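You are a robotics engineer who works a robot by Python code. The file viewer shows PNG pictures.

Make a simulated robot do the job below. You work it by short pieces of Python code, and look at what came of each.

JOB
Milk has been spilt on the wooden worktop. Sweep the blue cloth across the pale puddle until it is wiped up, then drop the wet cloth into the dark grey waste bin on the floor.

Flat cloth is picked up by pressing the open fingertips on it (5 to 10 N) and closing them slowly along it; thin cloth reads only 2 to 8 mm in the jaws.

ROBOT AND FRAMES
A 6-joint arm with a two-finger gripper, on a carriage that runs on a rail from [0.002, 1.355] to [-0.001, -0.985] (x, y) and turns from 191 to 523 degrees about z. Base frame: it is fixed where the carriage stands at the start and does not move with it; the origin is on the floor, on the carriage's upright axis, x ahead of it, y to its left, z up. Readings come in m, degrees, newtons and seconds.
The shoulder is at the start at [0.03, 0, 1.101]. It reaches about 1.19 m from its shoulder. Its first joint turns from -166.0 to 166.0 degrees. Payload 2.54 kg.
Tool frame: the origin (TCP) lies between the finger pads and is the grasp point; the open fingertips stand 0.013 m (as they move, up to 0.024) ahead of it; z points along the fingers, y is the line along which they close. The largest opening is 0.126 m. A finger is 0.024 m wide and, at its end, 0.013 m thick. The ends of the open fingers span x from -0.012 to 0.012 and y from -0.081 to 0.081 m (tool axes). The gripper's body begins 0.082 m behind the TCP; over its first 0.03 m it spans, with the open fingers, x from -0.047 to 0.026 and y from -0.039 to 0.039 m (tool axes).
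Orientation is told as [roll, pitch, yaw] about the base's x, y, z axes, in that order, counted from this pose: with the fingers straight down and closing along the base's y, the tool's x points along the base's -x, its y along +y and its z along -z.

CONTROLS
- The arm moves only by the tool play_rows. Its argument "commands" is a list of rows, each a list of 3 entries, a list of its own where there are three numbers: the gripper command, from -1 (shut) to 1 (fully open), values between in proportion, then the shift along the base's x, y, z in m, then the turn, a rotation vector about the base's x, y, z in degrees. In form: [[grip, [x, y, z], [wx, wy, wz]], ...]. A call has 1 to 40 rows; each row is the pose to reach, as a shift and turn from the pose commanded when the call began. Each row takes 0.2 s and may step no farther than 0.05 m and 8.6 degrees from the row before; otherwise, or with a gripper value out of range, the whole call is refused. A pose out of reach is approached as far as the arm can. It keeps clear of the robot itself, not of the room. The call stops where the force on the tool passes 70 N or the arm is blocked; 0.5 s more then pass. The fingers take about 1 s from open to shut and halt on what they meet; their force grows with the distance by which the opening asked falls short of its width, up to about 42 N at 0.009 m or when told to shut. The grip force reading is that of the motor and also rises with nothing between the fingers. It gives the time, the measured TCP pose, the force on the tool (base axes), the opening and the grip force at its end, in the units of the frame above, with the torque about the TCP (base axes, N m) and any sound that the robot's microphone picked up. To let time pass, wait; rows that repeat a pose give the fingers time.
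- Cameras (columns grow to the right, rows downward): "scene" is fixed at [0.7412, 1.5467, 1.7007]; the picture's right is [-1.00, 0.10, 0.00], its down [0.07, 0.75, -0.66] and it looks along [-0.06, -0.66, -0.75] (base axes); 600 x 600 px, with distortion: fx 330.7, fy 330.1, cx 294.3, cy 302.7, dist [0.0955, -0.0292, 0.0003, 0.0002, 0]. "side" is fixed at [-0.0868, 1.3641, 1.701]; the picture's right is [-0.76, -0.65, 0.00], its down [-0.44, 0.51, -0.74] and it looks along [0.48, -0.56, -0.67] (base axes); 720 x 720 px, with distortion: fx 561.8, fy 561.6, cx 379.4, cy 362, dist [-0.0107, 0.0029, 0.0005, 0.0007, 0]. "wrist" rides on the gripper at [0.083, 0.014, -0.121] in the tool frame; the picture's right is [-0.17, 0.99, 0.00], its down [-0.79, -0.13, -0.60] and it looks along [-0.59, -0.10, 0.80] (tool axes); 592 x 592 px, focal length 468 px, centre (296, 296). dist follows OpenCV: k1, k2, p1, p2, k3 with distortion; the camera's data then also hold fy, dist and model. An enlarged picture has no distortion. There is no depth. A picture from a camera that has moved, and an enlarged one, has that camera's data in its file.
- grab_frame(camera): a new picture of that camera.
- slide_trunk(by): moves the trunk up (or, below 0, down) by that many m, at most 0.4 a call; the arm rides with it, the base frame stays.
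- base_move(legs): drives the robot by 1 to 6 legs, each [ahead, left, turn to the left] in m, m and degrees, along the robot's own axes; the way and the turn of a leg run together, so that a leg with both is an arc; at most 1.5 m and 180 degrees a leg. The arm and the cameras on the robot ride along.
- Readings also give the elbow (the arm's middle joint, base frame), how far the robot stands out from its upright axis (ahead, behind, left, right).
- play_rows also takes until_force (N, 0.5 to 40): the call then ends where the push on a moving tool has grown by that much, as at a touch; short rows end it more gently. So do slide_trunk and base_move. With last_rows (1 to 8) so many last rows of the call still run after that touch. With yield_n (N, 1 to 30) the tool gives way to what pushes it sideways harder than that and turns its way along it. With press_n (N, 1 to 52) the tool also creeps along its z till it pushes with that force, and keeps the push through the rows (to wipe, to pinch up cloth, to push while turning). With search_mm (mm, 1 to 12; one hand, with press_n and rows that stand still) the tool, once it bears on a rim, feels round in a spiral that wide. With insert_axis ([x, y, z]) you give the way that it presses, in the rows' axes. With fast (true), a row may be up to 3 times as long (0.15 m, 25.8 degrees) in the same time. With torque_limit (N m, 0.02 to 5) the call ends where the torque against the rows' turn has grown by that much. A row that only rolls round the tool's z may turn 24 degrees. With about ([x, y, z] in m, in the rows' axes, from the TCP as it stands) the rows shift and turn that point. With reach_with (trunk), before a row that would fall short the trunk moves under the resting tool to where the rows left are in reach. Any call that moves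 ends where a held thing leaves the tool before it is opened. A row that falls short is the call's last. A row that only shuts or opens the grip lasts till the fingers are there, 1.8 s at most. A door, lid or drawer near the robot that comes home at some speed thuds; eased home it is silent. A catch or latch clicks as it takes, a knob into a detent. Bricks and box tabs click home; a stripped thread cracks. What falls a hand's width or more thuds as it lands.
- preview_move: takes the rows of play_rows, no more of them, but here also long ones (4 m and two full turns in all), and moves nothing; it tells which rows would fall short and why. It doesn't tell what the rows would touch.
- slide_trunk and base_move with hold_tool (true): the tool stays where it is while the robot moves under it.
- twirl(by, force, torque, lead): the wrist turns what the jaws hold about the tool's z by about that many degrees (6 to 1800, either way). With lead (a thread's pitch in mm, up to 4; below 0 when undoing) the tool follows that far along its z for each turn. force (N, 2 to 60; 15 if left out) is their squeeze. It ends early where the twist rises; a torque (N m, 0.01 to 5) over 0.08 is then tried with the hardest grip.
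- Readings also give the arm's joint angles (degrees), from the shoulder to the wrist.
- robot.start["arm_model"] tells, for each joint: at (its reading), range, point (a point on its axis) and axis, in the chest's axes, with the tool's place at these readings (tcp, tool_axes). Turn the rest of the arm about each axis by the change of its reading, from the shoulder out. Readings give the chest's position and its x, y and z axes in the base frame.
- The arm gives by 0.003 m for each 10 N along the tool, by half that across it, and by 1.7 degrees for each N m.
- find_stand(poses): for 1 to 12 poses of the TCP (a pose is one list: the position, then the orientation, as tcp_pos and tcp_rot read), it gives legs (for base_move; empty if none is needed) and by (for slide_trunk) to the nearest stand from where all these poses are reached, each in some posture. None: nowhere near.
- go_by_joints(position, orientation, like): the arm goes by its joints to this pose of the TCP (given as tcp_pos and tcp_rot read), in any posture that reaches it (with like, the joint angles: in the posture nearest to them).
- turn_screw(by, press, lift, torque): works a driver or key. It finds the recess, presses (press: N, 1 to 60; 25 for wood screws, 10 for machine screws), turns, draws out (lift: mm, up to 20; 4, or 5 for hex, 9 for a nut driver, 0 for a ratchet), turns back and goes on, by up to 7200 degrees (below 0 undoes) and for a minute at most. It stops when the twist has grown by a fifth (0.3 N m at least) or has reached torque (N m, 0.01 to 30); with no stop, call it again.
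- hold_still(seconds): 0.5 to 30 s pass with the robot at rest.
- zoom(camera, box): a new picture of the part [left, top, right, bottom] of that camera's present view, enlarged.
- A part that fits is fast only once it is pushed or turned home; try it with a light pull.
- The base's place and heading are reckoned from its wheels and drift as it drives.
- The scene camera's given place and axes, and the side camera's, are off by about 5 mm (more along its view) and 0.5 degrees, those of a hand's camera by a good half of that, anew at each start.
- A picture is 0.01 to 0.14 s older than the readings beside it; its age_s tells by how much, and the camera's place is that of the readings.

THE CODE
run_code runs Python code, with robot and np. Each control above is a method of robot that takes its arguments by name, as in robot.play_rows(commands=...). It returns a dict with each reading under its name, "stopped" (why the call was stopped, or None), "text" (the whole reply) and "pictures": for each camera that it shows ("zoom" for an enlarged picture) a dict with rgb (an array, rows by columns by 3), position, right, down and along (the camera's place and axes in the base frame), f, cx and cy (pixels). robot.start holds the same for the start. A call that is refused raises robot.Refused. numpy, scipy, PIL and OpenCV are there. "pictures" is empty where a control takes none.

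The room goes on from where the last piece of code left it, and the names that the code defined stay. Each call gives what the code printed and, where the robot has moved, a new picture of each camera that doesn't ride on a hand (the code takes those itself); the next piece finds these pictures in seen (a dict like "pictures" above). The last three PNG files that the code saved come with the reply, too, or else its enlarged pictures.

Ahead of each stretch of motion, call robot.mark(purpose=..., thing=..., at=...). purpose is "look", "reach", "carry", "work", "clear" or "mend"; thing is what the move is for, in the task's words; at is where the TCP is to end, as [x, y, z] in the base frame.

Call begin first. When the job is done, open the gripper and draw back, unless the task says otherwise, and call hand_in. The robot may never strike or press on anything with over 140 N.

Request:
begin()

```text
The code runs in /workdir/runs/start0.
time_s: 0.0
tcp_pos: [0.2069, -0.4117, 1.1883]
tcp_rot: [0.1, 0.0, 0.1]
wrist_force: [0.1, 0.7, 0.8]
ft_torque: [0.01, 0.01, 0.0]
finger_gap: 0.1249
gripper_force: 0.0
joint angles: [66.8, -6.0, 0.0, 107.2, 0.0, 90.0, -66.8]
elbow: [0.0087, 0.0428, 1.5464]
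trunk travel left (down, up): [-0.321, 0.169]
robot x, y, heading: [-0.0052, -0.0001, 0.1]
stands out: [0.256, 0.238, 1.585, 1.216]
chest position: [-0.0004, -0.0013, 1.101]
chest axes: [[1.0, 0.0, 0.0], [0.0, 1.0, 0.0], [0.0, 0.0, 1.0]]
at 0 s; pictures: scene, side
```

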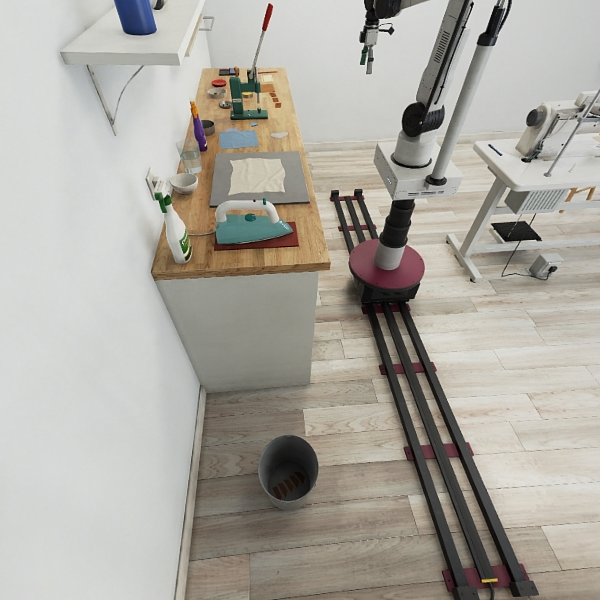

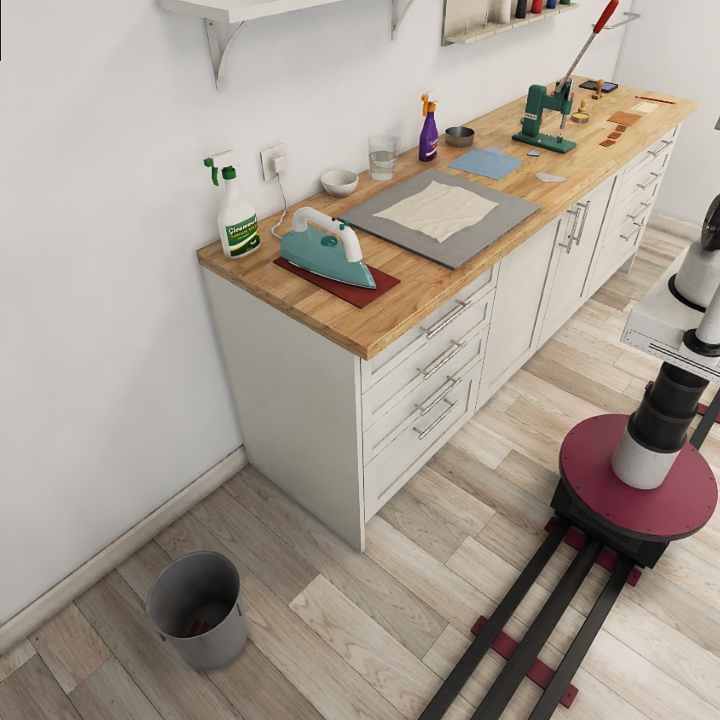

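```python
print(robot.start.keys())
print(robot.start['arm_model'])
print(robot.start['text'])
for k,v in robot.start['pictures'].items():
    print(k,{a:b for a,b in v.items() if a!='rgb'})
z1=robot.zoom(camera='scene',box=[200,90,310,200])
z2=robot.zoom(camera='side',box=[430,100,590,260])
w=robot.grab_frame(camera='wrist')
from PIL import Image
Image.fromarray(z1['pictures']['zoom']['rgb']).save('a.png')
Image.fromarray(z2['pictures']['zoom']['rgb']).save('b.png')
Image.fromarray(w['pictures']['wrist']['rgb']).save('c.png')
for z in (z1,z2,w):
    for k,v in z['pictures'].items():
        print(k,{a:b for a,b in v.items() if a!='rgb'},v['rgb'].shape)
```

```text
dict_keys(['stopped', 'text', 'time_s', 'tcp_pos', 'tcp_rot', 'wrist_force', 'ft_torque', 'finger_gap', 'gripper_force', 'joint angles', 'elbow', 'trunk travel left (down, up)', 'robot x, y, heading', 'stands out', 'chest position', 'chest axes', 'pictures', 'arm_model'])
{'at': [66.85, -6.01, 0.0, 107.22, -0.01, 89.99, -66.84], 'range': [[-164.0, 164.0], [-52.0, 84.0], [0.0, 0.0], [28.0, 167.0], [-164.0, 164.0], [-115.0, 115.0], [-172.0, 172.0]], 'point': [[0.03, 0.0, -0.178], [0.03, 0.0, 0.0], [0.0245, 0.0129, 0.1334], [0.0116, 0.043, 0.4447], [0.1666, -0.3195, 0.3225], [0.2059, -0.4115, 0.3225], [0.2059, -0.4115, 0.2575]], 'axis': [[0.0, 0.0, -1.0], [0.0, 0.0, 0.0], [0.0, 0.0, 0.0], [0.0, 0.0, 0.0], [0.3932, -0.9195, 0.0], [0.9195, 0.3932, -0.0002], [-0.0002, -0.0002, -1.0]], 'slides': [False, False, False, False, False, False, False], 'tcp': [0.2059, -0.4115, 0.0868], 'tool_axes': [[-1.0, 0.0002, 0.0002], [0.0002, 1.0, -0.0002], [-0.0002, -0.0002, -1.0]]}
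time_s: 0.0
tcp_pos: [0.2069, -0.4117, 1.1883]
tcp_rot: [0.1, 0.0, 0.1]
wrist_force: [0.1, 0.7, 0.8]
ft_torque: [0.01, 0.01, 0.0]
finger_gap: 0.1249
gripper_force: 0.0
joint angles: [66.8, -6.0, 0.0, 107.2, 0.0, 90.0, -66.8]
elbow: [0.0087, 0.0428, 1.5464]
trunk travel left (down, up): [-0.321, 0.169]
robot x, y, heading: [-0.0052, -0.0001, 0.1]
stands out: [0.256, 0.238, 1.585, 1.216]
chest position: [-0.0004, -0.0013, 1.101]
chest axes: [[1.0, 0.0, 0.0], [0.0, 1.0, 0.0], [0.0, 0.0, 1.0]]
scene {'position': array([0.7412, 1.5467, 1.7007]), 'right': array([-0.9953,  0.0966,  0.    ]), 'down': array([ 0.0724,  0.7464, -0.6616]), 'along': array([-0.0639, -0.6585, -0.7499]), 'f': 330.7, 'cx': 294.3, 'cy': 302.7, 'fy': 330.1, 'dist': array([ 0.0955, -0.0292,  0.0003,  0.0002,  0.    ]), 'model': 'radial', 'age_s': 0.028}
wrist {'position': array([ 0.1213, -0.3969,  1.3091]), 'right': array([ 0.1654,  0.9862, -0.0015]), 'down': array([ 0.7906, -0.1316,  0.5981]), 'along': array([ 0.5896, -0.1002, -0.8014]), 'f': 468.0, 'cx': 296.0, 'cy': 296.0, 'age_s': 0.022}
side {'position': array([-0.0868,  1.3641,  1.701 ]), 'right': array([-0.7571, -0.6533,  0.    ]), 'down': array([-0.4391,  0.5089, -0.7404]), 'along': array([ 0.4837, -0.5606, -0.6722]), 'f': 561.8, 'cx': 379.4, 'cy': 362.0, 'fy': 561.6, 'dist': array([-0.0107,  0.0029,  0.0005,  0.0007,  0.    ]), 'model': 'radial', 'age_s': 0.053}
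zoom {'position': array([0.7412, 1.5467, 1.7007]), 'right': array([-0.9953,  0.0966,  0.    ]), 'down': array([ 0.0724,  0.7464, -0.6616]), 'along': array([-0.0639, -0.6585, -0.7499]), 'f': 1828.9, 'cx': 513.7, 'cy': 1150.8, 'age_s': 0.028} (600, 600, 3)
zoom {'position': array([-0.0868,  1.3641,  1.701 ]), 'right': array([-0.7571, -0.6533,  0.    ]), 'down': array([-0.4391,  0.5089, -0.7404]), 'along': array([ 0.4837, -0.5606, -0.6722]), 'f': 2511.9, 'cx': -225.3, 'cy': 1176.3, 'age_s': 0.053} (720, 720, 3)
wrist {'position': array([ 0.1213, -0.3969,  1.3091]), 'right': array([ 0.1654,  0.9862, -0.0015]), 'down': array([ 0.7906, -0.1316,  0.5981]), 'along': array([ 0.5896, -0.1002, -0.8014]), 'f': 468.0, 'cx': 296.0, 'cy': 296.0, 'age_s': 0.022} (592, 592, 3)
at 0 s; pictures: a.png, b.png, c.png
```

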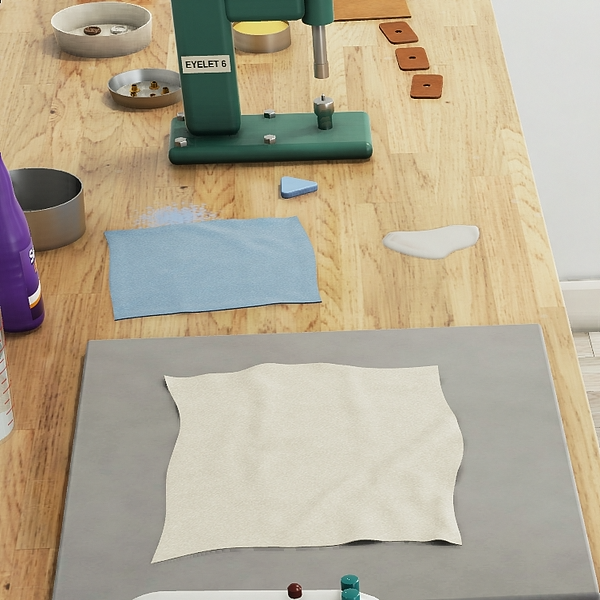

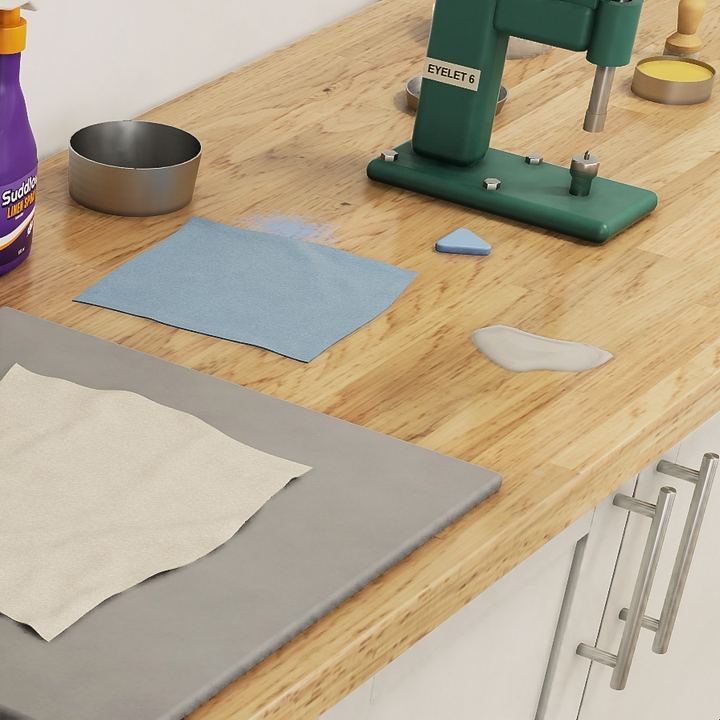

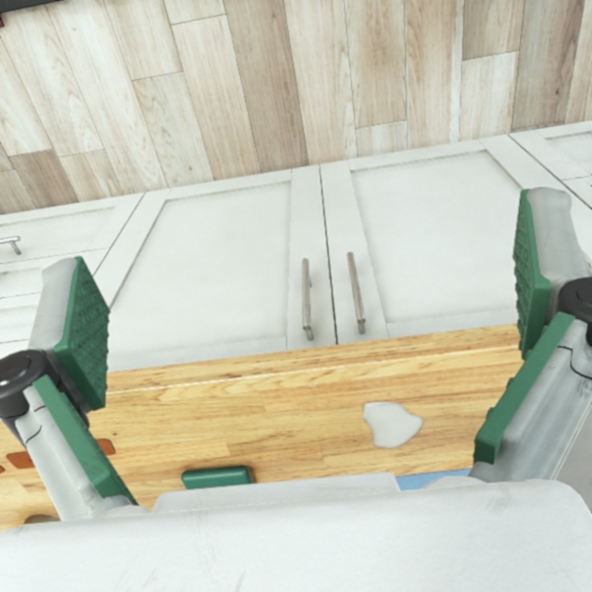

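```python
import cv2
def ray(c,u,v):
    f=c['f'];fy=c.get('fy',f)
    if 'dist' in c:
        K=np.array([[f,0,c['cx']],[0,fy,c['cy']],[0,0,1]])
        x,y=cv2.undistortPoints(np.array([[[u,v]]],float),K,np.array(c['dist']))[0,0]
    else: x,y=(u-c['cx'])/f,(v-c['cy'])/fy
    d=c['along']+x*c['right']+y*c['down']
    return np.array(c['position']),d/np.linalg.norm(d)
def tri(*rs):
    A=np.zeros((3,3));b=np.zeros(3)
    for o,d in rs:
        M=np.eye(3)-np.outer(d,d);A+=M;b+=M@o
    p=np.linalg.solve(A,b)
    return p.round(4),[round(float(np.linalg.norm(np.cross(p-o,d))),4) for o,d in rs]
def onz(c,u,v,z):
    o,d=ray(c,u,v);return (o+d*(z-o[2])/d[2]).round(4)
def proj(c,p):
    q=np.array(p)-c['position'];x,y,z=q@c['right'],q@c['down'],q@c['along']
    x/=z;y/=z
    if 'dist' in c:
        k1,k2,p1,p2,k3=c['dist'];r=x*x+y*y;s=1+k1*r+k2*r*r+k3*r**3
        x,y=x*s+2*p1*x*y+p2*(r+2*x*x),y*s+p1*(r+2*y*y)+2*p2*x*y
    return np.array([c['cx']+c['f']*x,c['cy']+c.get('fy',c['f'])*y])
A=z1['pictures']['zoom'];B=z2['pictures']['zoom'];W=w['pictures']['wrist']
pairs={'c_back_far':((105,231),(193,216)),'c_front_far':((296,216),(418,273)),'c_front_near':((321,302),(308,362)),'c_back_near':((114,319),(73,300)),'chalk':((298,184),(462,240)),'mat corner':((539,324),(502,475)),'anvil':((323,97),(587,151)),'bolt':((269,139),(492,182)),'bolt2':((180,141),(390,154))}
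for k,(a,b) in pairs.items(): print(k,tri(ray(A,*a),ray(B,*b)))
print('puddle',tri(ray(A,432,241),ray(B,540,350),ray(W,391,423)))
z3=robot.zoom(camera='scene',box=[240,420,340,520]);z4=robot.zoom(camera='side',box=[125,535,275,685])
z5=robot.zoom(camera='side',box=[470,0,650,180])
for z,n in ((z3,'a'),(z4,'b'),(z5,'c')): Image.fromarray(z['pictures']['zoom']['rgb']).save(n+'.png')
```

```text
c_back_far (array([ 0.9612, -0.3609,  0.9355]), [0.0105, 0.0105])
c_front_far (array([ 0.7724, -0.3857,  0.9327]), [0.0106, 0.0106])
c_front_near (array([ 0.7529, -0.1973,  0.9301]), [0.0089, 0.0089])
c_back_near (array([ 0.9446, -0.1763,  0.9306]), [0.0101, 0.0101])
chalk (array([ 0.7686, -0.4426,  0.9418]), [0.0104, 0.0104])
mat corner (array([ 0.5552, -0.1165,  0.9376]), [0.0084, 0.0084])
anvil (array([ 0.7368, -0.5665,  0.9817]), [0.0093, 0.0093])
bolt (array([ 0.7964, -0.5355,  0.9527]), [0.0102, 0.0102])
bolt2 (array([ 0.8891, -0.5357,  0.9532]), [0.0109, 0.0109])
puddle (array([ 0.6425, -0.3553,  0.9155]), [0.011, 0.0105, 0.0038])
at 0 s; pictures: a.png, b.png, c.png
```

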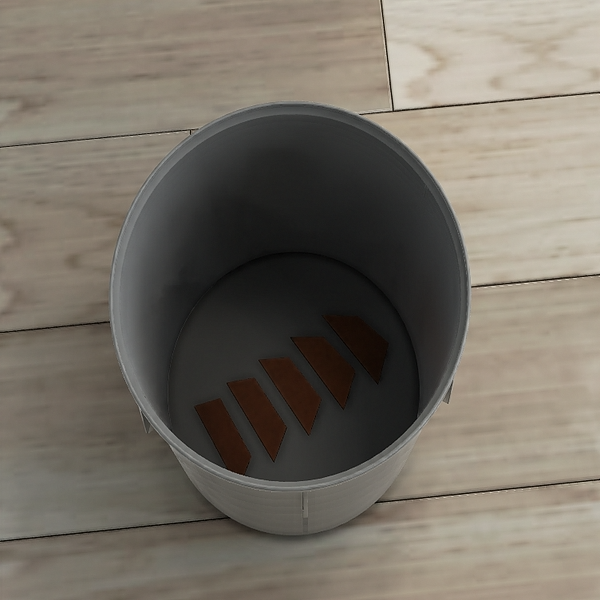

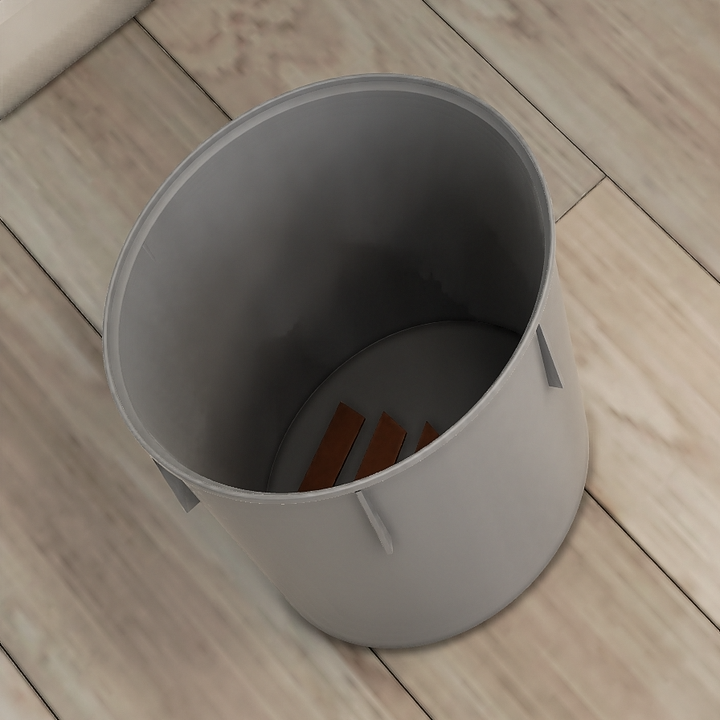

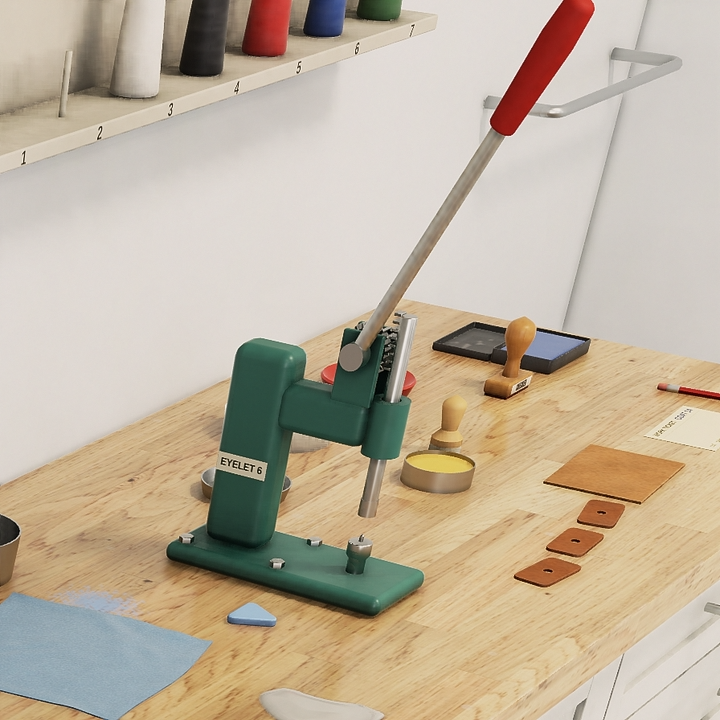

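```python
z6=robot.zoom(camera='wrist',box=[280,230,500,450+60])
z7=robot.zoom(camera='side',box=[520,150,630,260])
z8=robot.zoom(camera='scene',box=[210,0,410,130])
for z,n in ((z6,'a'),(z7,'b'),(z8,'c')): Image.fromarray(z['pictures']['zoom']['rgb']).save(n+'.png'); print(z['pictures']['zoom']['rgb'].shape)
```

```text
(592, 592, 3)
(720, 720, 3)
(600, 600, 3)
at 0 s; pictures: a.png, b.png, c.png
```

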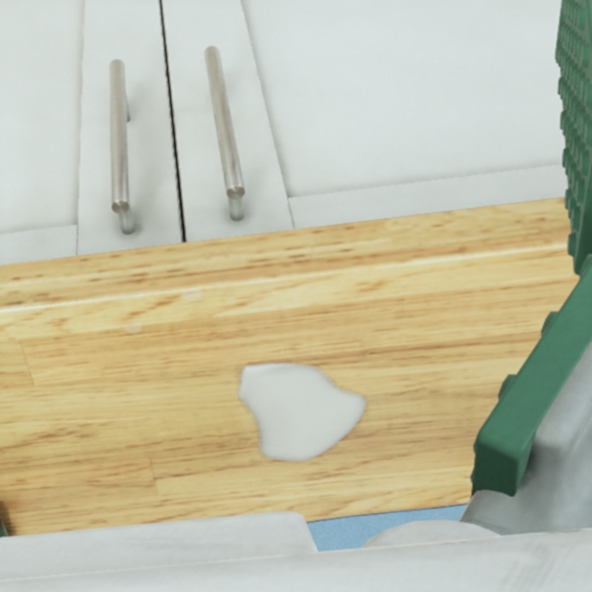

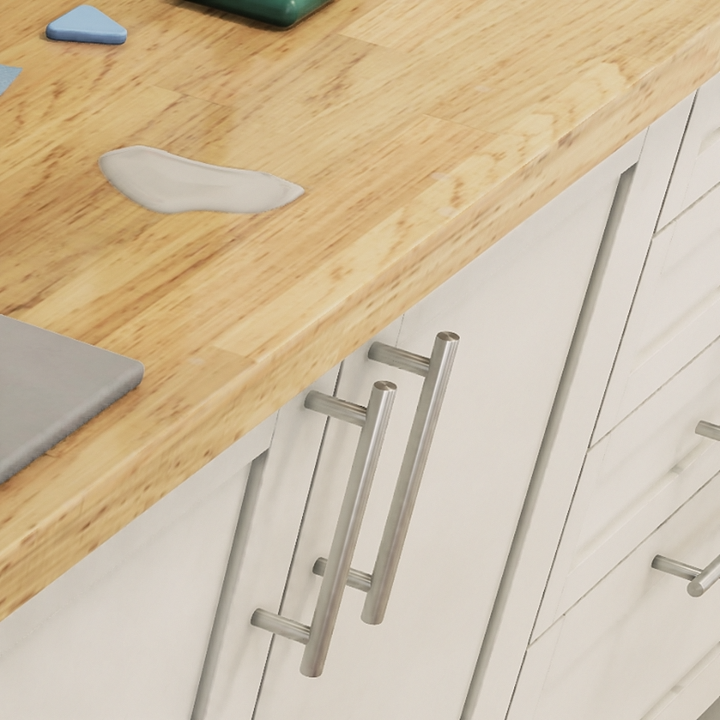

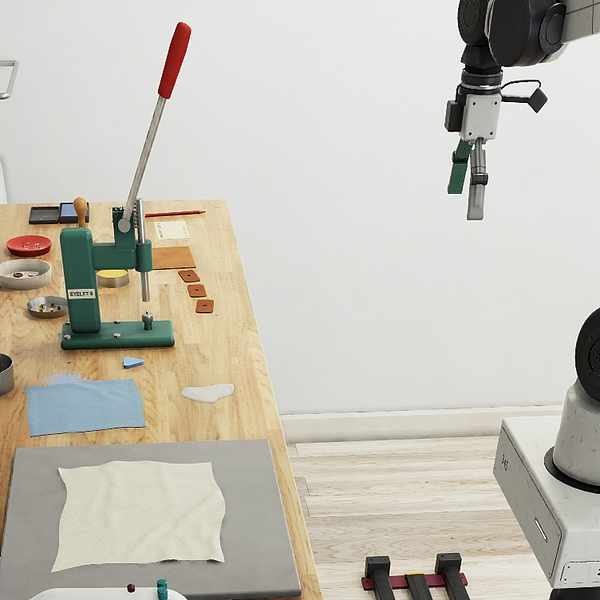

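```python
from scipy.optimize import least_squares
from scipy.spatial.transform import Rotation as Rot
Z=lambda z:z['pictures']['zoom']
obs={}
for k,(a,b) in pairs.items(): obs[k]=[('scene',A,a),('side',B,b)]
obs['h1']=[('wrist',Z(z6),(121,207)),('side',Z(z7),(448,336))]
obs['h2']=[('wrist',Z(z6),(236,192)),('side',Z(z7),(385,386))]
obs['s1']=[('wrist',Z(z6),(134,329)),('side',Z(z7),(443,180))]
obs['s2']=[('wrist',Z(z6),(193,295)),('side',Z(z7),(447,211))]
obs['ptip']=[('wrist',Z(z6),(244,367)),('side',Z(z7),(303,191)),('scene',A,(476,227))]
obs['lever']=[('scene',Z(z8),(164,96)),('side',Z(z5),(502,130))]
obs['l1']=[('scene',A,(427,85)),('side',Z(z5),(547,570))]
obs['l2']=[('scene',A,(412,58)),('side',Z(z5),(574,540))]
obs['l3']=[('scene',A,(398,32)),('side',Z(z5),(601,512))]
obs['strip']=[('scene',Z(z3),(195,405)),('side',Z(z4),(341,402))]
obs['strip2']=[('scene',Z(z3),(227,383)),('side',Z(z4),(384,411))]
obs['ft1']=[('scene',Z(z8),(475,219))]
obs['ft2']=[('scene',Z(z8),(454,193))]
known={'ft1':np.array([0.2069,-0.4117+0.072,1.1753]),'ft2':np.array([0.2069,-0.4117-0.064,1.1753])}
def adj(c,x):
    c=dict(c);R=Rot.from_rotvec(x[3:]).as_matrix()
    c['position']=c['position']+x[:3]
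    for k in('right','down','along'):c[k]=R@c[k]
    return c
names=list(obs);cams=['scene','side','wrist']
P0=np.array([known[k] if k in known else tri(*[ray(c,*uv) for _,c,uv in obs[k]])[0] for k in names])
def res(x):
    r=[];C=x[:18].reshape(3,6);P=x[19:].reshape(-1,3);zt=x[18]
    for i,s in enumerate((1,1,.6)): r+=list(C[i,:3]/(0.005*s))+list(C[i,3:]/(np.radians(.4)*s))
    for k,p in zip(names,P):
        for cn,c,uv in obs[k]:
            r+=list((proj(adj(c,C[cams.index(cn)]),p)-uv)/c['f']/0.001)
        if k in known:r+=list((p-known[k])/0.003)
        if k.startswith('c_') or k in('s1','s2','ptip'):r.append((p[2]-zt)/0.002)
        if k.startswith('strip'):r.append((p[2]-0.008)/0.005)
    return np.array(r)
s=least_squares(res,np.r_[np.zeros(18),0.92,P0.ravel()])
C=s.x[:18].reshape(3,6);print(s.cost,C[:,:3].round(4),np.degrees(C[:,3:]).round(2),s.x[18])
for k,p in zip(names,s.x[19:].reshape(-1,3)):print(k,p.round(4))
z9=robot.zoom(camera='wrist',box=[295,340,395,440])
z10=robot.zoom(camera='side',box=[570,165,605,200])
z11=robot.zoom(camera='side',box=[440,125,530,200])
for z,n in ((z9,'a'),(z10,'b'),(z11,'c')): Image.fromarray(Z(z)['rgb']).save(n+'.png')
```

```text
4.5867417184338315 [[ 0.0001  0.0005 -0.0018]
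 [ 0.0005 -0.0007  0.001 ]
 [ 0.0001  0.0002 -0.0004]] [[ 0.37  0.09  0.29]
 [-0.11 -0.01 -0.25]
 [ 0.04 -0.   -0.02]] 0.9106400585896731
c_back_far [ 0.9771 -0.4049  0.9116]
c_front_far [ 0.7831 -0.4263  0.9108]
c_front_near [ 0.7619 -0.2295  0.9106]
c_back_near [ 0.9575 -0.2091  0.9106]
chalk [ 0.7793 -0.485   0.9198]
mat corner [ 0.5602 -0.145   0.9197]
anvil [ 0.7473 -0.6145  0.9593]
bolt [ 0.8082 -0.5823  0.9299]
bolt2 [ 0.9033 -0.5831  0.9301]
h1 [ 0.5291 -0.4503  0.8298]
h2 [ 0.5288 -0.3771  0.8297]
s1 [ 0.5538 -0.4479  0.9107]
s2 [ 0.5324 -0.4108  0.9103]
ptip [ 0.5994 -0.387   0.9099]
lever [ 0.6935 -0.5902  1.2946]
l1 [ 0.6269 -0.7714  0.9133]
l2 [ 0.6394 -0.8615  0.9128]
l3 [ 0.6514 -0.9547  0.9114]
strip [0.8018 1.167  0.0079]
strip2 [0.7769 1.1535 0.0074]
ft1 [ 0.2052 -0.3392  1.1753]
ft2 [ 0.2083 -0.4763  1.1763]
at 0 s; pictures: a.png, b.png, c.png
```

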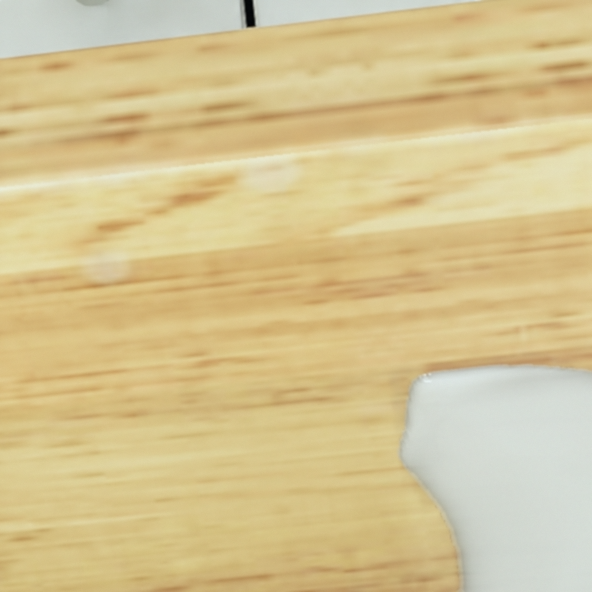

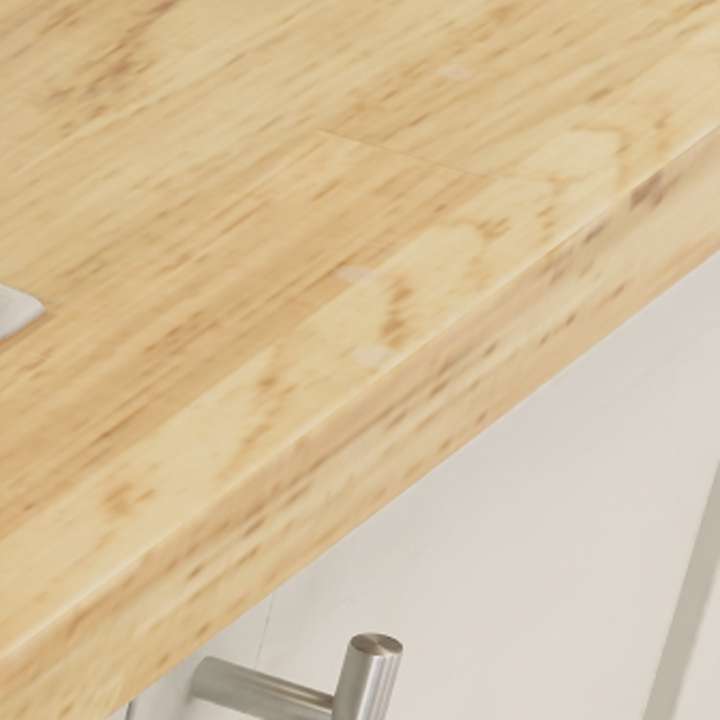

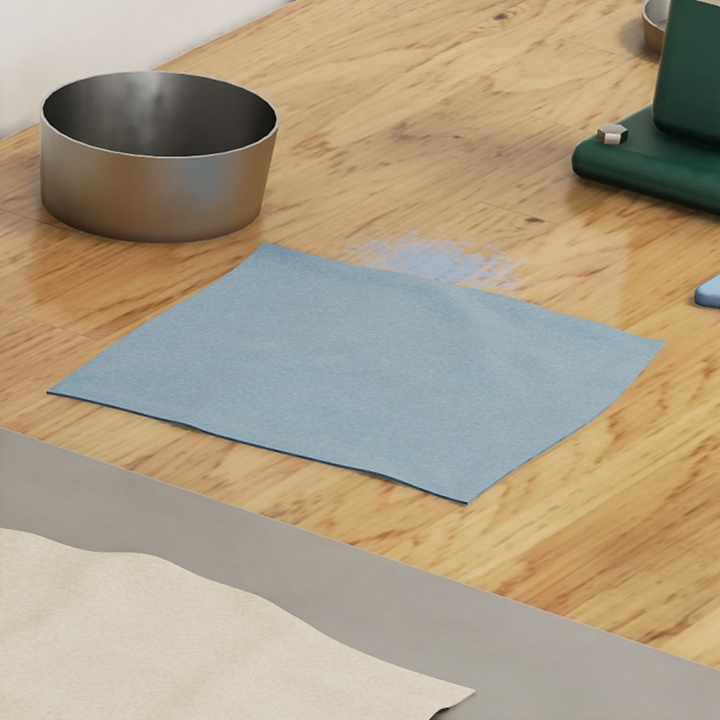

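```python
ZT=0.909
W6=adj(Z(z6),C[2])
pud=np.array([onz(W6,u,v,ZT) for u,v in [(244,367),(280,363),(318,368),(340,388),(366,402),(352,430),(310,459),(265,457),(259,425),(239,395)]])
print(pud[:,:2],pud.mean(0))
print('edge',onz(W6,0,310,ZT),onz(W6,565,243,ZT))
S3=adj(Z(z3),C[0]);S4=adj(Z(z4),C[1])
r3=[(290,101),(195,133),(130,210),(110,300),(135,390),(200,463),(295,490),(390,455),(450,375),(471,285),(440,185),(370,122)]
r4=[(380,73),(250,110),(150,200),(103,340),(135,435),(280,502),(400,470),(500,380),(555,240),(520,135)]
def rr(x):
    return [np.linalg.norm((lambda o,d:o+d*(x[2]-o[2])/d[2])(*ray(c,u,v))[:2]-x[:2])-x[3] for c,L in((S3,r3),(S4,r4)) for u,v in L]
sb=least_squares(rr,[.75,1.1,.3,.12]);print('bin',sb.x,np.abs(sb.fun).max())
SC=adj(robot.start['pictures']['scene'],C[0]);SD=adj(robot.start['pictures']['side'],C[1])
print('table corner',tri(ray(SC,330,263),ray(SD,367,348)))
print('shelf corner',tri(ray(SC,183,55),ray(SD,229,12)))
print('lever top',tri(ray(adj(Z(z8),C[0]),184,24),ray(SD,614,-2)))
print('tin',onz(adj(B,C[1]),130,215,ZT),'dust',onz(adj(B,C[1]),285,228,ZT))
p0=np.array(robot.start['tcp_pos'])
for t in ([0.87,-0.317,1.02],[0.87,-0.317,0.92],[0.65,-0.35,0.92],[0.55,-0.35,0.92],[0.4,-0.3,1.15]):
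    print(t,robot.preview_move(commands=[[1,list(np.array(t)-p0),[0,0,0]]])['text'])
print(robot.find_stand(poses=[[sb.x[0],sb.x[1],0.45,0,0,0]])['text'])
```

```text
[[ 0.6004 -0.3871]
 [ 0.6003 -0.3653]
 [ 0.6087 -0.3427]
 [ 0.6298 -0.3299]
 [ 0.6462 -0.3141]
 [ 0.6731 -0.3231]
 [ 0.6997 -0.351 ]
 [ 0.6926 -0.3804]
 [ 0.6581 -0.3819]
 [ 0.6262 -0.3922]] [ 0.64351 -0.35677  0.909  ]
edge [ 0.5275 -0.5224  0.909 ] [ 0.5271 -0.2061  0.909 ]
bin [0.72591659 1.15920809 0.26998747 0.11928643] 0.0022857034957524114
table corner (array([0.533 , 0.6807, 0.9057]), [0.0025, 0.0025])
shelf corner (array([0.8975, 0.638 , 1.489 ]), [0.0013, 0.0013])
lever top (array([ 0.6563, -0.5764,  1.3902]), [0.0011, 0.0011])
tin [ 1.0219 -0.3793  0.909 ] dust [ 0.9115 -0.4385  0.909 ]
[0.87, -0.317, 1.02] every row is in reach
[0.87, -0.317, 0.92] every row is in reach
[0.65, -0.35, 0.92] every row is in reach
[0.55, -0.35, 0.92] every row is in reach
[0.4, -0.3, 1.15] every row is in reach
legs: [[0.0014, 0.8985, 0.0]]
by: -0.2
at 0 s; pictures: scene, side
```

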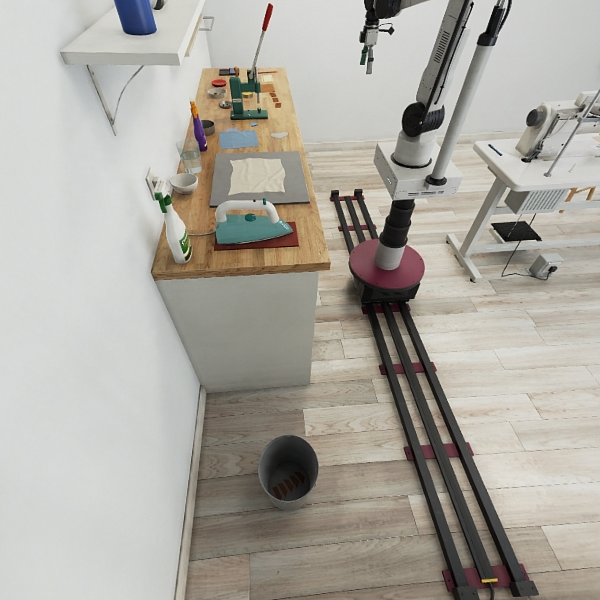

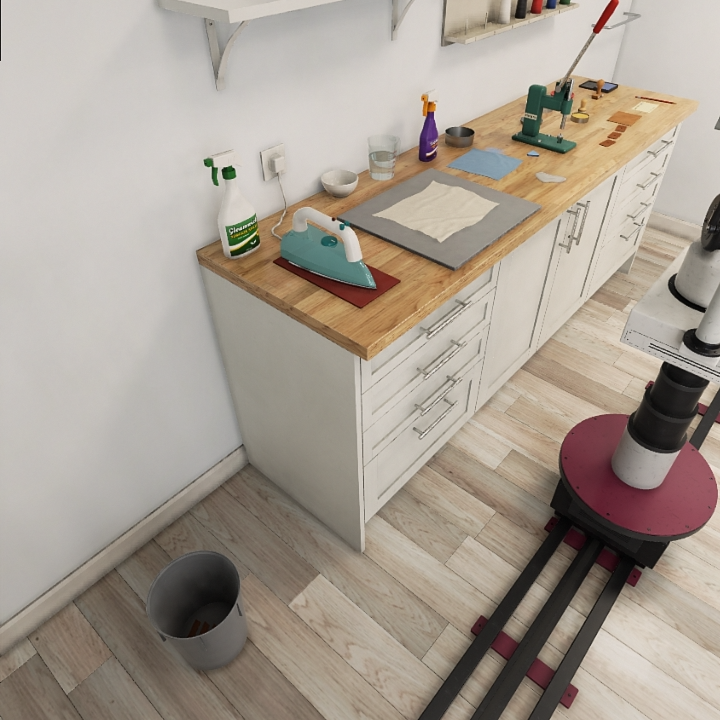

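```python
from scipy.interpolate import CubicSpline, PchipInterpolator
cmd=np.array(robot.start['tcp_pos'],float);grip=1.0
def path_rows(pts,g0,g1,yaw=0,step=0.045,nmin=3):
    P=np.vstack([cmd]+[np.array(p,float) for p in pts])
    d=np.r_[0,np.cumsum(np.linalg.norm(np.diff(P,axis=0),axis=1))]
    f=PchipInterpolator(d,P);Q=f(np.linspace(0,d[-1],600))
    L=np.r_[0,np.cumsum(np.linalg.norm(np.diff(Q,axis=0),axis=1))]
    n=nmin
    while True:
        v=np.minimum(1,np.minimum(np.arange(n)+.7,np.arange(n)[::-1]+.7)/3);t=np.cumsum(v)/v.sum()
        if L[-1]*v.max()/v.sum()<=step:break
        n+=1
    return [[float(g0+(g1-g0)*a),[float(np.interp(a*L[-1],L,Q[:,i])-cmd[i]) for i in range(3)],[0,0,float(yaw*a)]] for a in t]
def go(pts,g=None,yaw=0,step=0.045,**kw):
    global cmd,grip
    g=grip if g is None else g
    r=robot.play_rows(commands=path_rows(pts,grip,g,yaw,step),**kw)
    grip=g
    cmd=np.array(pts[-1],float) if not r['stopped'] and 'press_n' not in kw else np.array(r['tcp_pos'],float)
    print(r['text']);return r
def wrist(n='c'):
    c=robot.grab_frame(camera='wrist')['pictures']['wrist'];Image.fromarray(c['rgb']).save(n+'.png');return c
def zm(cam,box,n):
    c=Z(robot.zoom(camera=cam,box=box));Image.fromarray(c['rgb']).save(n+'.png')
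    return adj(c,C[cams.index(cam)]) if cam!='wrist' else c
robot.mark(purpose='reach',thing='blue cloth',at=[0.868,-0.317,0.93])
r=go([[0.55,-0.345,1.11],[0.868,-0.317,0.98]],g=0.35,yaw=6)
w1=wrist('c');zm('side',[420,70,600,250],'b')
```

```text
time_s: 4.5
tcp_pos: [0.8664, -0.317, 0.9782]
tcp_rot: [0.1, -0.1, 5.8]
wrist_force: [0.2, 0.7, 0.2]
ft_torque: [0.0, 0.0, 0.0]
finger_gap: 0.0842
gripper_force: 0.1
joint angles: [20.8, 61.5, 0.0, 104.0, 0.2, 89.9, -26.5]
elbow: [0.3969, -0.1406, 1.3119]
joints allow a turn about the tool's z of: [190.0, -140.0]
trunk travel left (down, up): [-0.321, 0.169]
robot x, y, heading: [-0.0052, -0.0001, 0.1]
stands out: [0.914, 0.238, 1.585, 1.216]
chest position: [-0.0003, -0.0013, 1.101]
chest axes: [[1.0, 0.0, -0.0001], [0.0, 1.0, 0.0], [0.0001, 0.0, 1.0]]
at 4 s; pictures: scene, side, c.png, b.png
```

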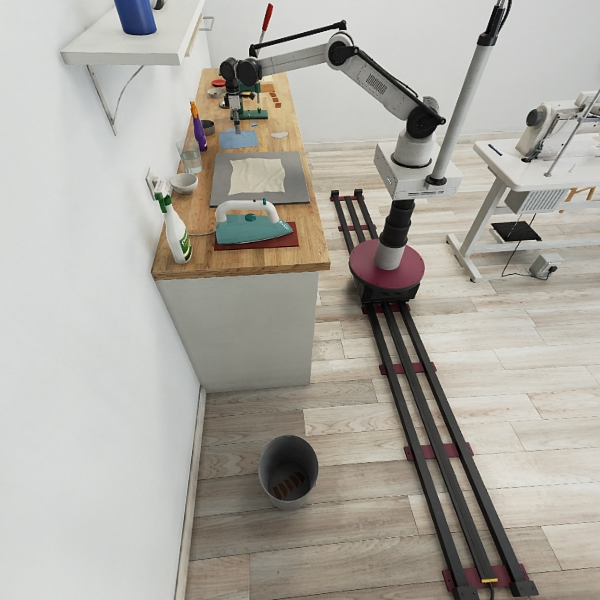

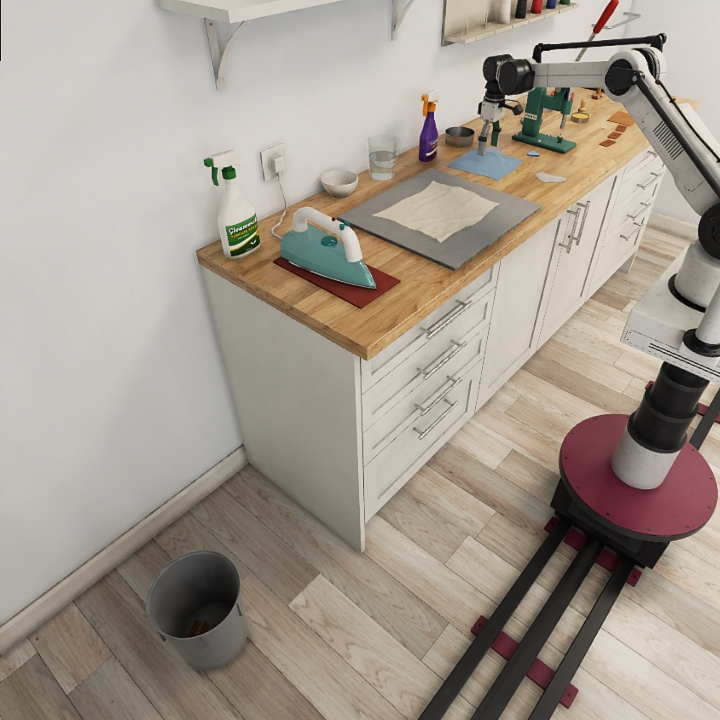

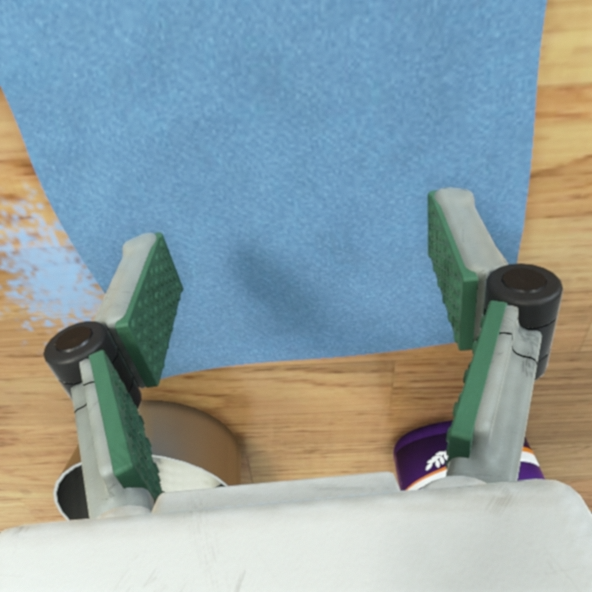

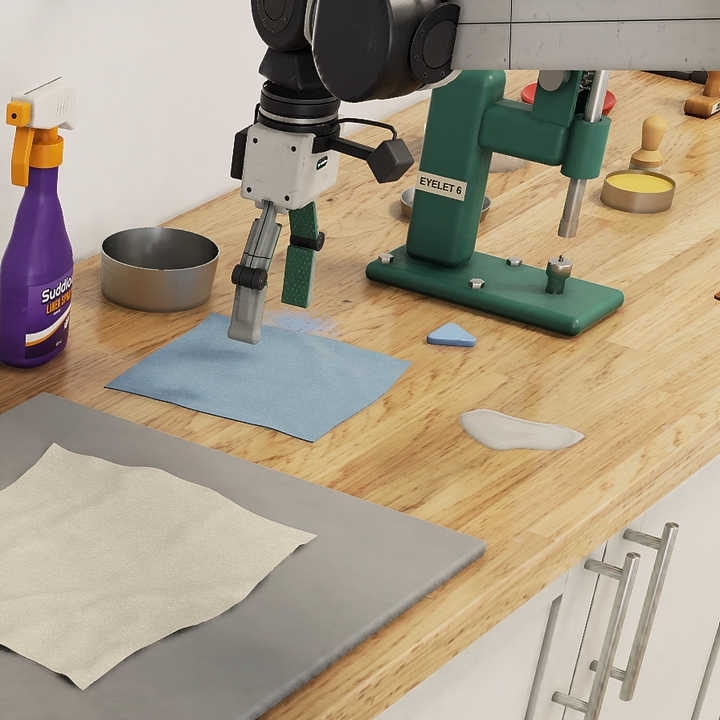

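```python
print([onz(w1,u,v,0.911) for u,v in [(0,88),(100,287),(545,0),(520,250),(300,361)]])
r=go([[0.868,-0.317,0.918]],step=0.006,until_force=4)
```

```text
[array([ 0.8174, -0.4248,  0.911 ]), array([ 0.9106, -0.4164,  0.911 ]), array([ 0.8024, -0.2267,  0.911 ]), array([ 0.9028, -0.2134,  0.911 ]), array([ 0.9682, -0.3207,  0.911 ])]
time_s: 7.6
tcp_pos: [0.8654, -0.3163, 0.933]
tcp_rot: [0.1, -0.2, 5.9]
wrist_force: [0.8, -0.3, 1.0]
ft_torque: [-0.03, -0.01, 0.01]
finger_gap: 0.0842
gripper_force: 0.1
joint angles: [20.8, 63.9, 0.0, 108.3, 0.1, 89.9, -26.6]
elbow: [0.4064, -0.1419, 1.2995]
joints allow a turn about the tool's z of: [190.0, -140.0]
trunk travel left (down, up): [-0.321, 0.169]
robot x, y, heading: [-0.0052, -0.0001, 0.1]
stands out: [0.914, 0.238, 1.585, 1.216]
chest position: [-0.0004, -0.0012, 1.1009]
chest axes: [[1.0, 0.0, 0.0], [0.0, 1.0, -0.0001], [0.0, 0.0001, 1.0]]
stopped in row 12: the force on the tool changed by as much as was asked; the commanded pose now lies on the row's line, as far along as the tool got
at 8 s; pictures: scene, side
```

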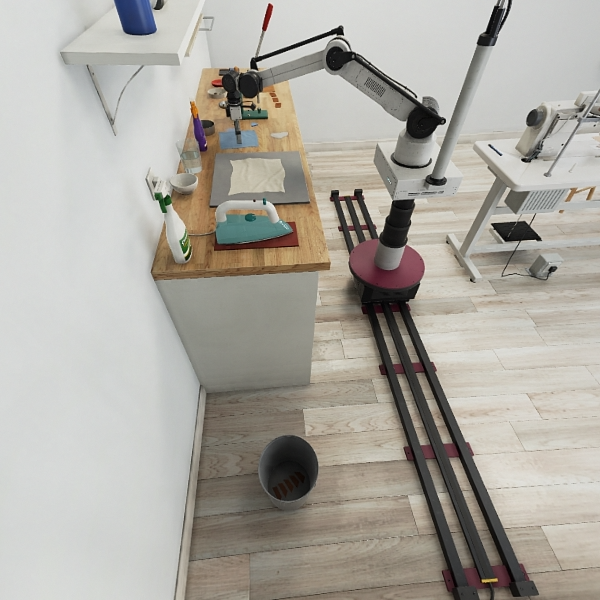

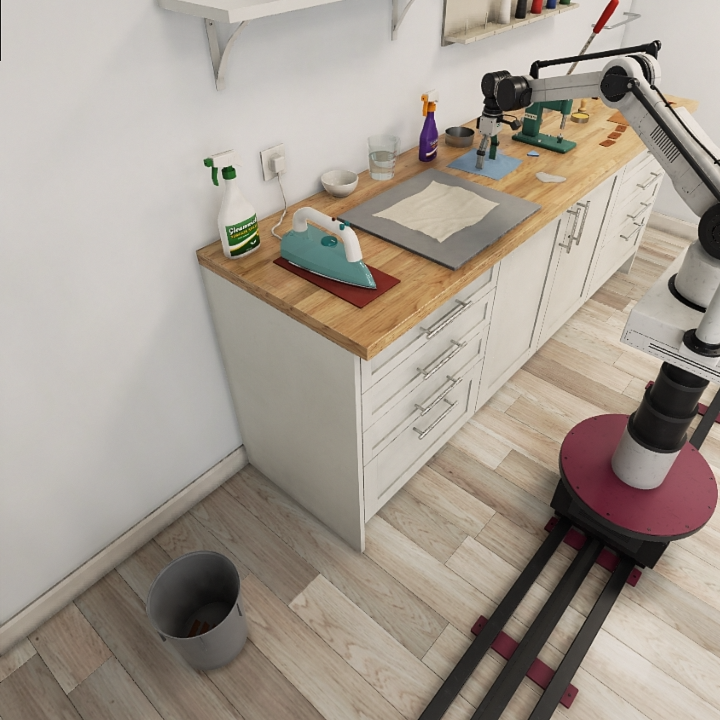

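```python
rows=[[0.35,[0,0,0],[0,0,0]]]*2+[[float(g),[0,0,0],[0,0,0]] for g in np.linspace(0.35,-1,13)[1:]]+[[-1,[0,0,0],[0,0,0]]]
r=robot.play_rows(commands=rows,press_n=7);print(r['text']);grip=-1;cmd=np.array(r['tcp_pos'])
w2=wrist('c');zm('side',[435,100,585,220],'b');zm('scene',[200,95,300,165],'a')
```

```text
time_s: 22.6
tcp_pos: [0.8665, -0.3168, 0.9354]
tcp_rot: [-0.1, 0.0, 6.2]
wrist_force: [0.2, -1.1, 6.8]
mean force: [-0.02, -0.18, 7.13]
ft_torque: [-0.02, 0.03, 0.01]
finger_gap: 0.0029
gripper_force: 41.6
joint angles: [20.7, 64.0, 0.0, 108.1, -0.1, 90.0, -26.9]
elbow: [0.4054, -0.1448, 1.2943]
joints allow a turn about the tool's z of: [190.0, -140.0]
trunk travel left (down, up): [-0.321, 0.169]
robot x, y, heading: [-0.0052, -0.0001, 0.1]
stands out: [0.915, 0.238, 1.585, 1.216]
chest position: [-0.0008, -0.0012, 1.101]
chest axes: [[1.0, 0.0, 0.0004], [0.0, 1.0, -0.0001], [-0.0004, 0.0001, 1.0]]
at 23 s; pictures: scene, side, c.png, b.png, a.png
```

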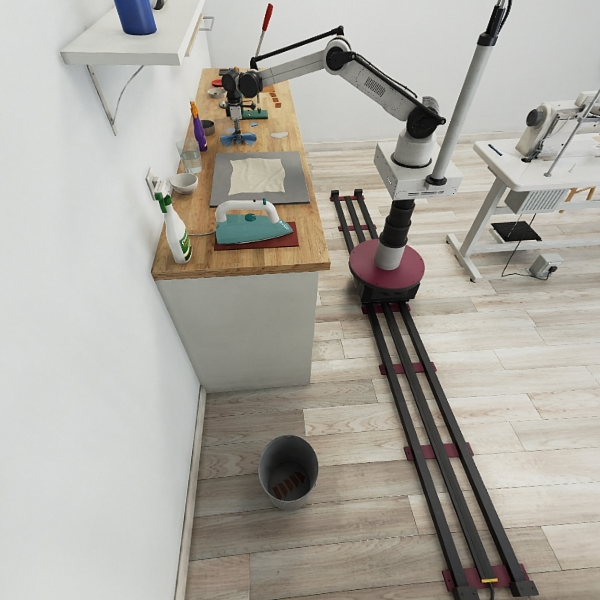

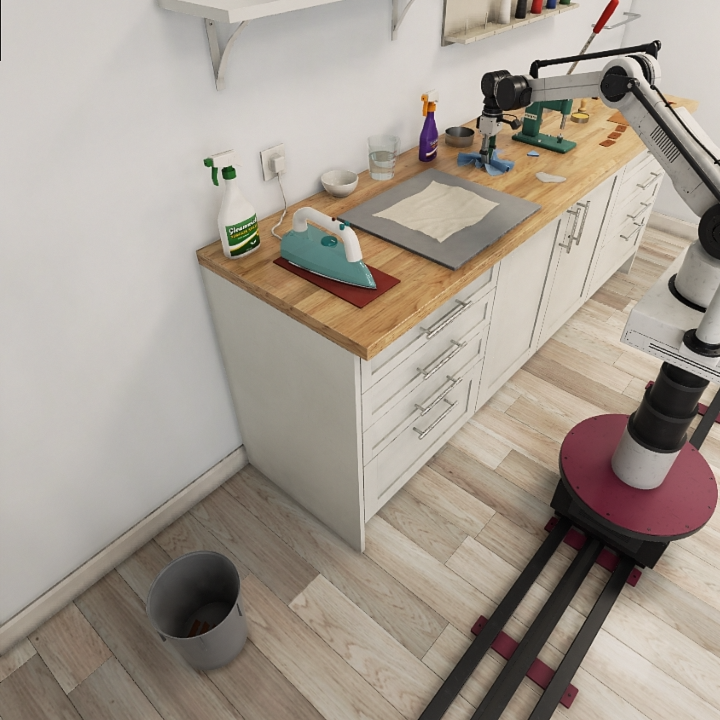

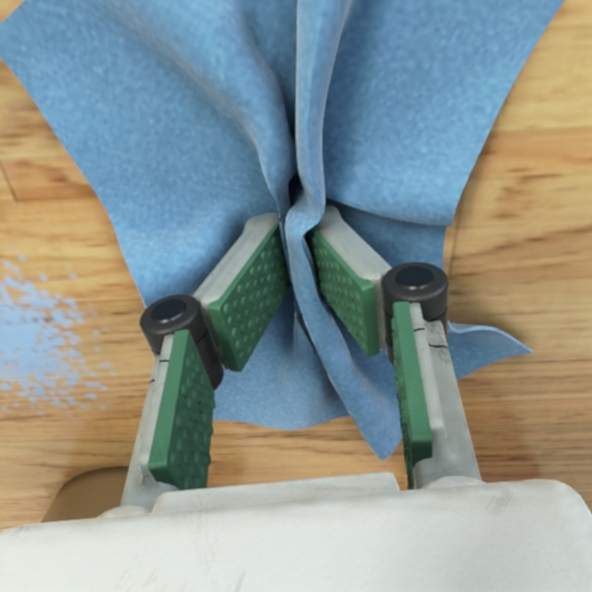

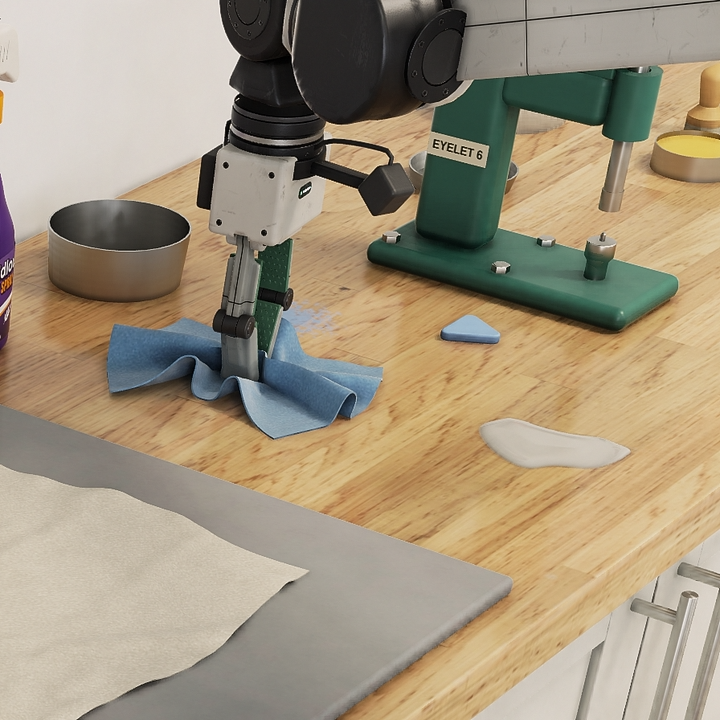

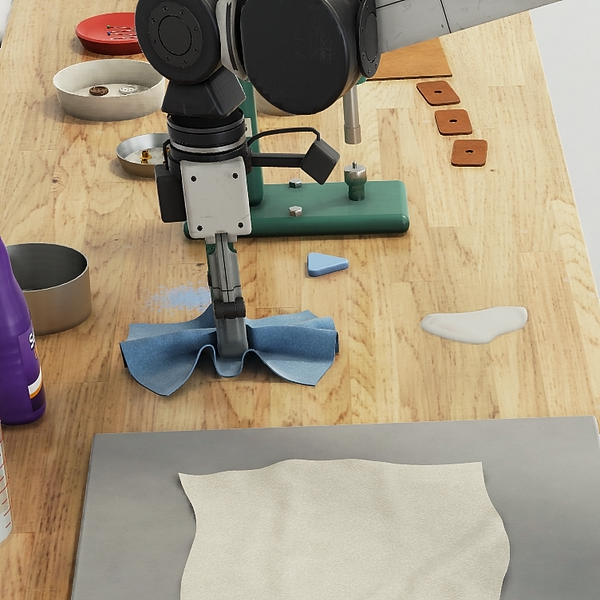

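```python
robot.mark(purpose='work',thing='pale puddle',at=[0.605,-0.36,0.936])
r=go([[0.77,-0.33,cmd[2]],[0.69,-0.352,cmd[2]],[0.605,-0.36,cmd[2]]],step=0.014,press_n=5)
w3=wrist('c');zm('side',[470,110,620,230],'b');zm('scene',[220,95,320,165],'a')
```

```text
time_s: 27.5
tcp_pos: [0.6059, -0.3597, 0.9337]
tcp_rot: [0.0, -0.1, 6.2]
wrist_force: [1.6, 0.0, 3.4]
ft_torque: [-0.02, -0.01, -0.02]
finger_gap: 0.0029
gripper_force: 42.3
joint angles: [32.0, 38.4, 0.0, 133.1, 0.0, 90.0, -38.2]
elbow: [0.2642, -0.1473, 1.4524]
joints allow a turn about the tool's z of: [210.0, -130.0]
trunk travel left (down, up): [-0.321, 0.169]
robot x, y, heading: [-0.0052, -0.0001, 0.1]
stands out: [0.658, 0.238, 1.585, 1.216]
chest position: [-0.0005, -0.0012, 1.101]
chest axes: [[1.0, 0.0, 0.0001], [0.0, 1.0, -0.0001], [-0.0001, 0.0001, 1.0]]
at 28 s; pictures: scene, side, c.png, b.png, a.png
```

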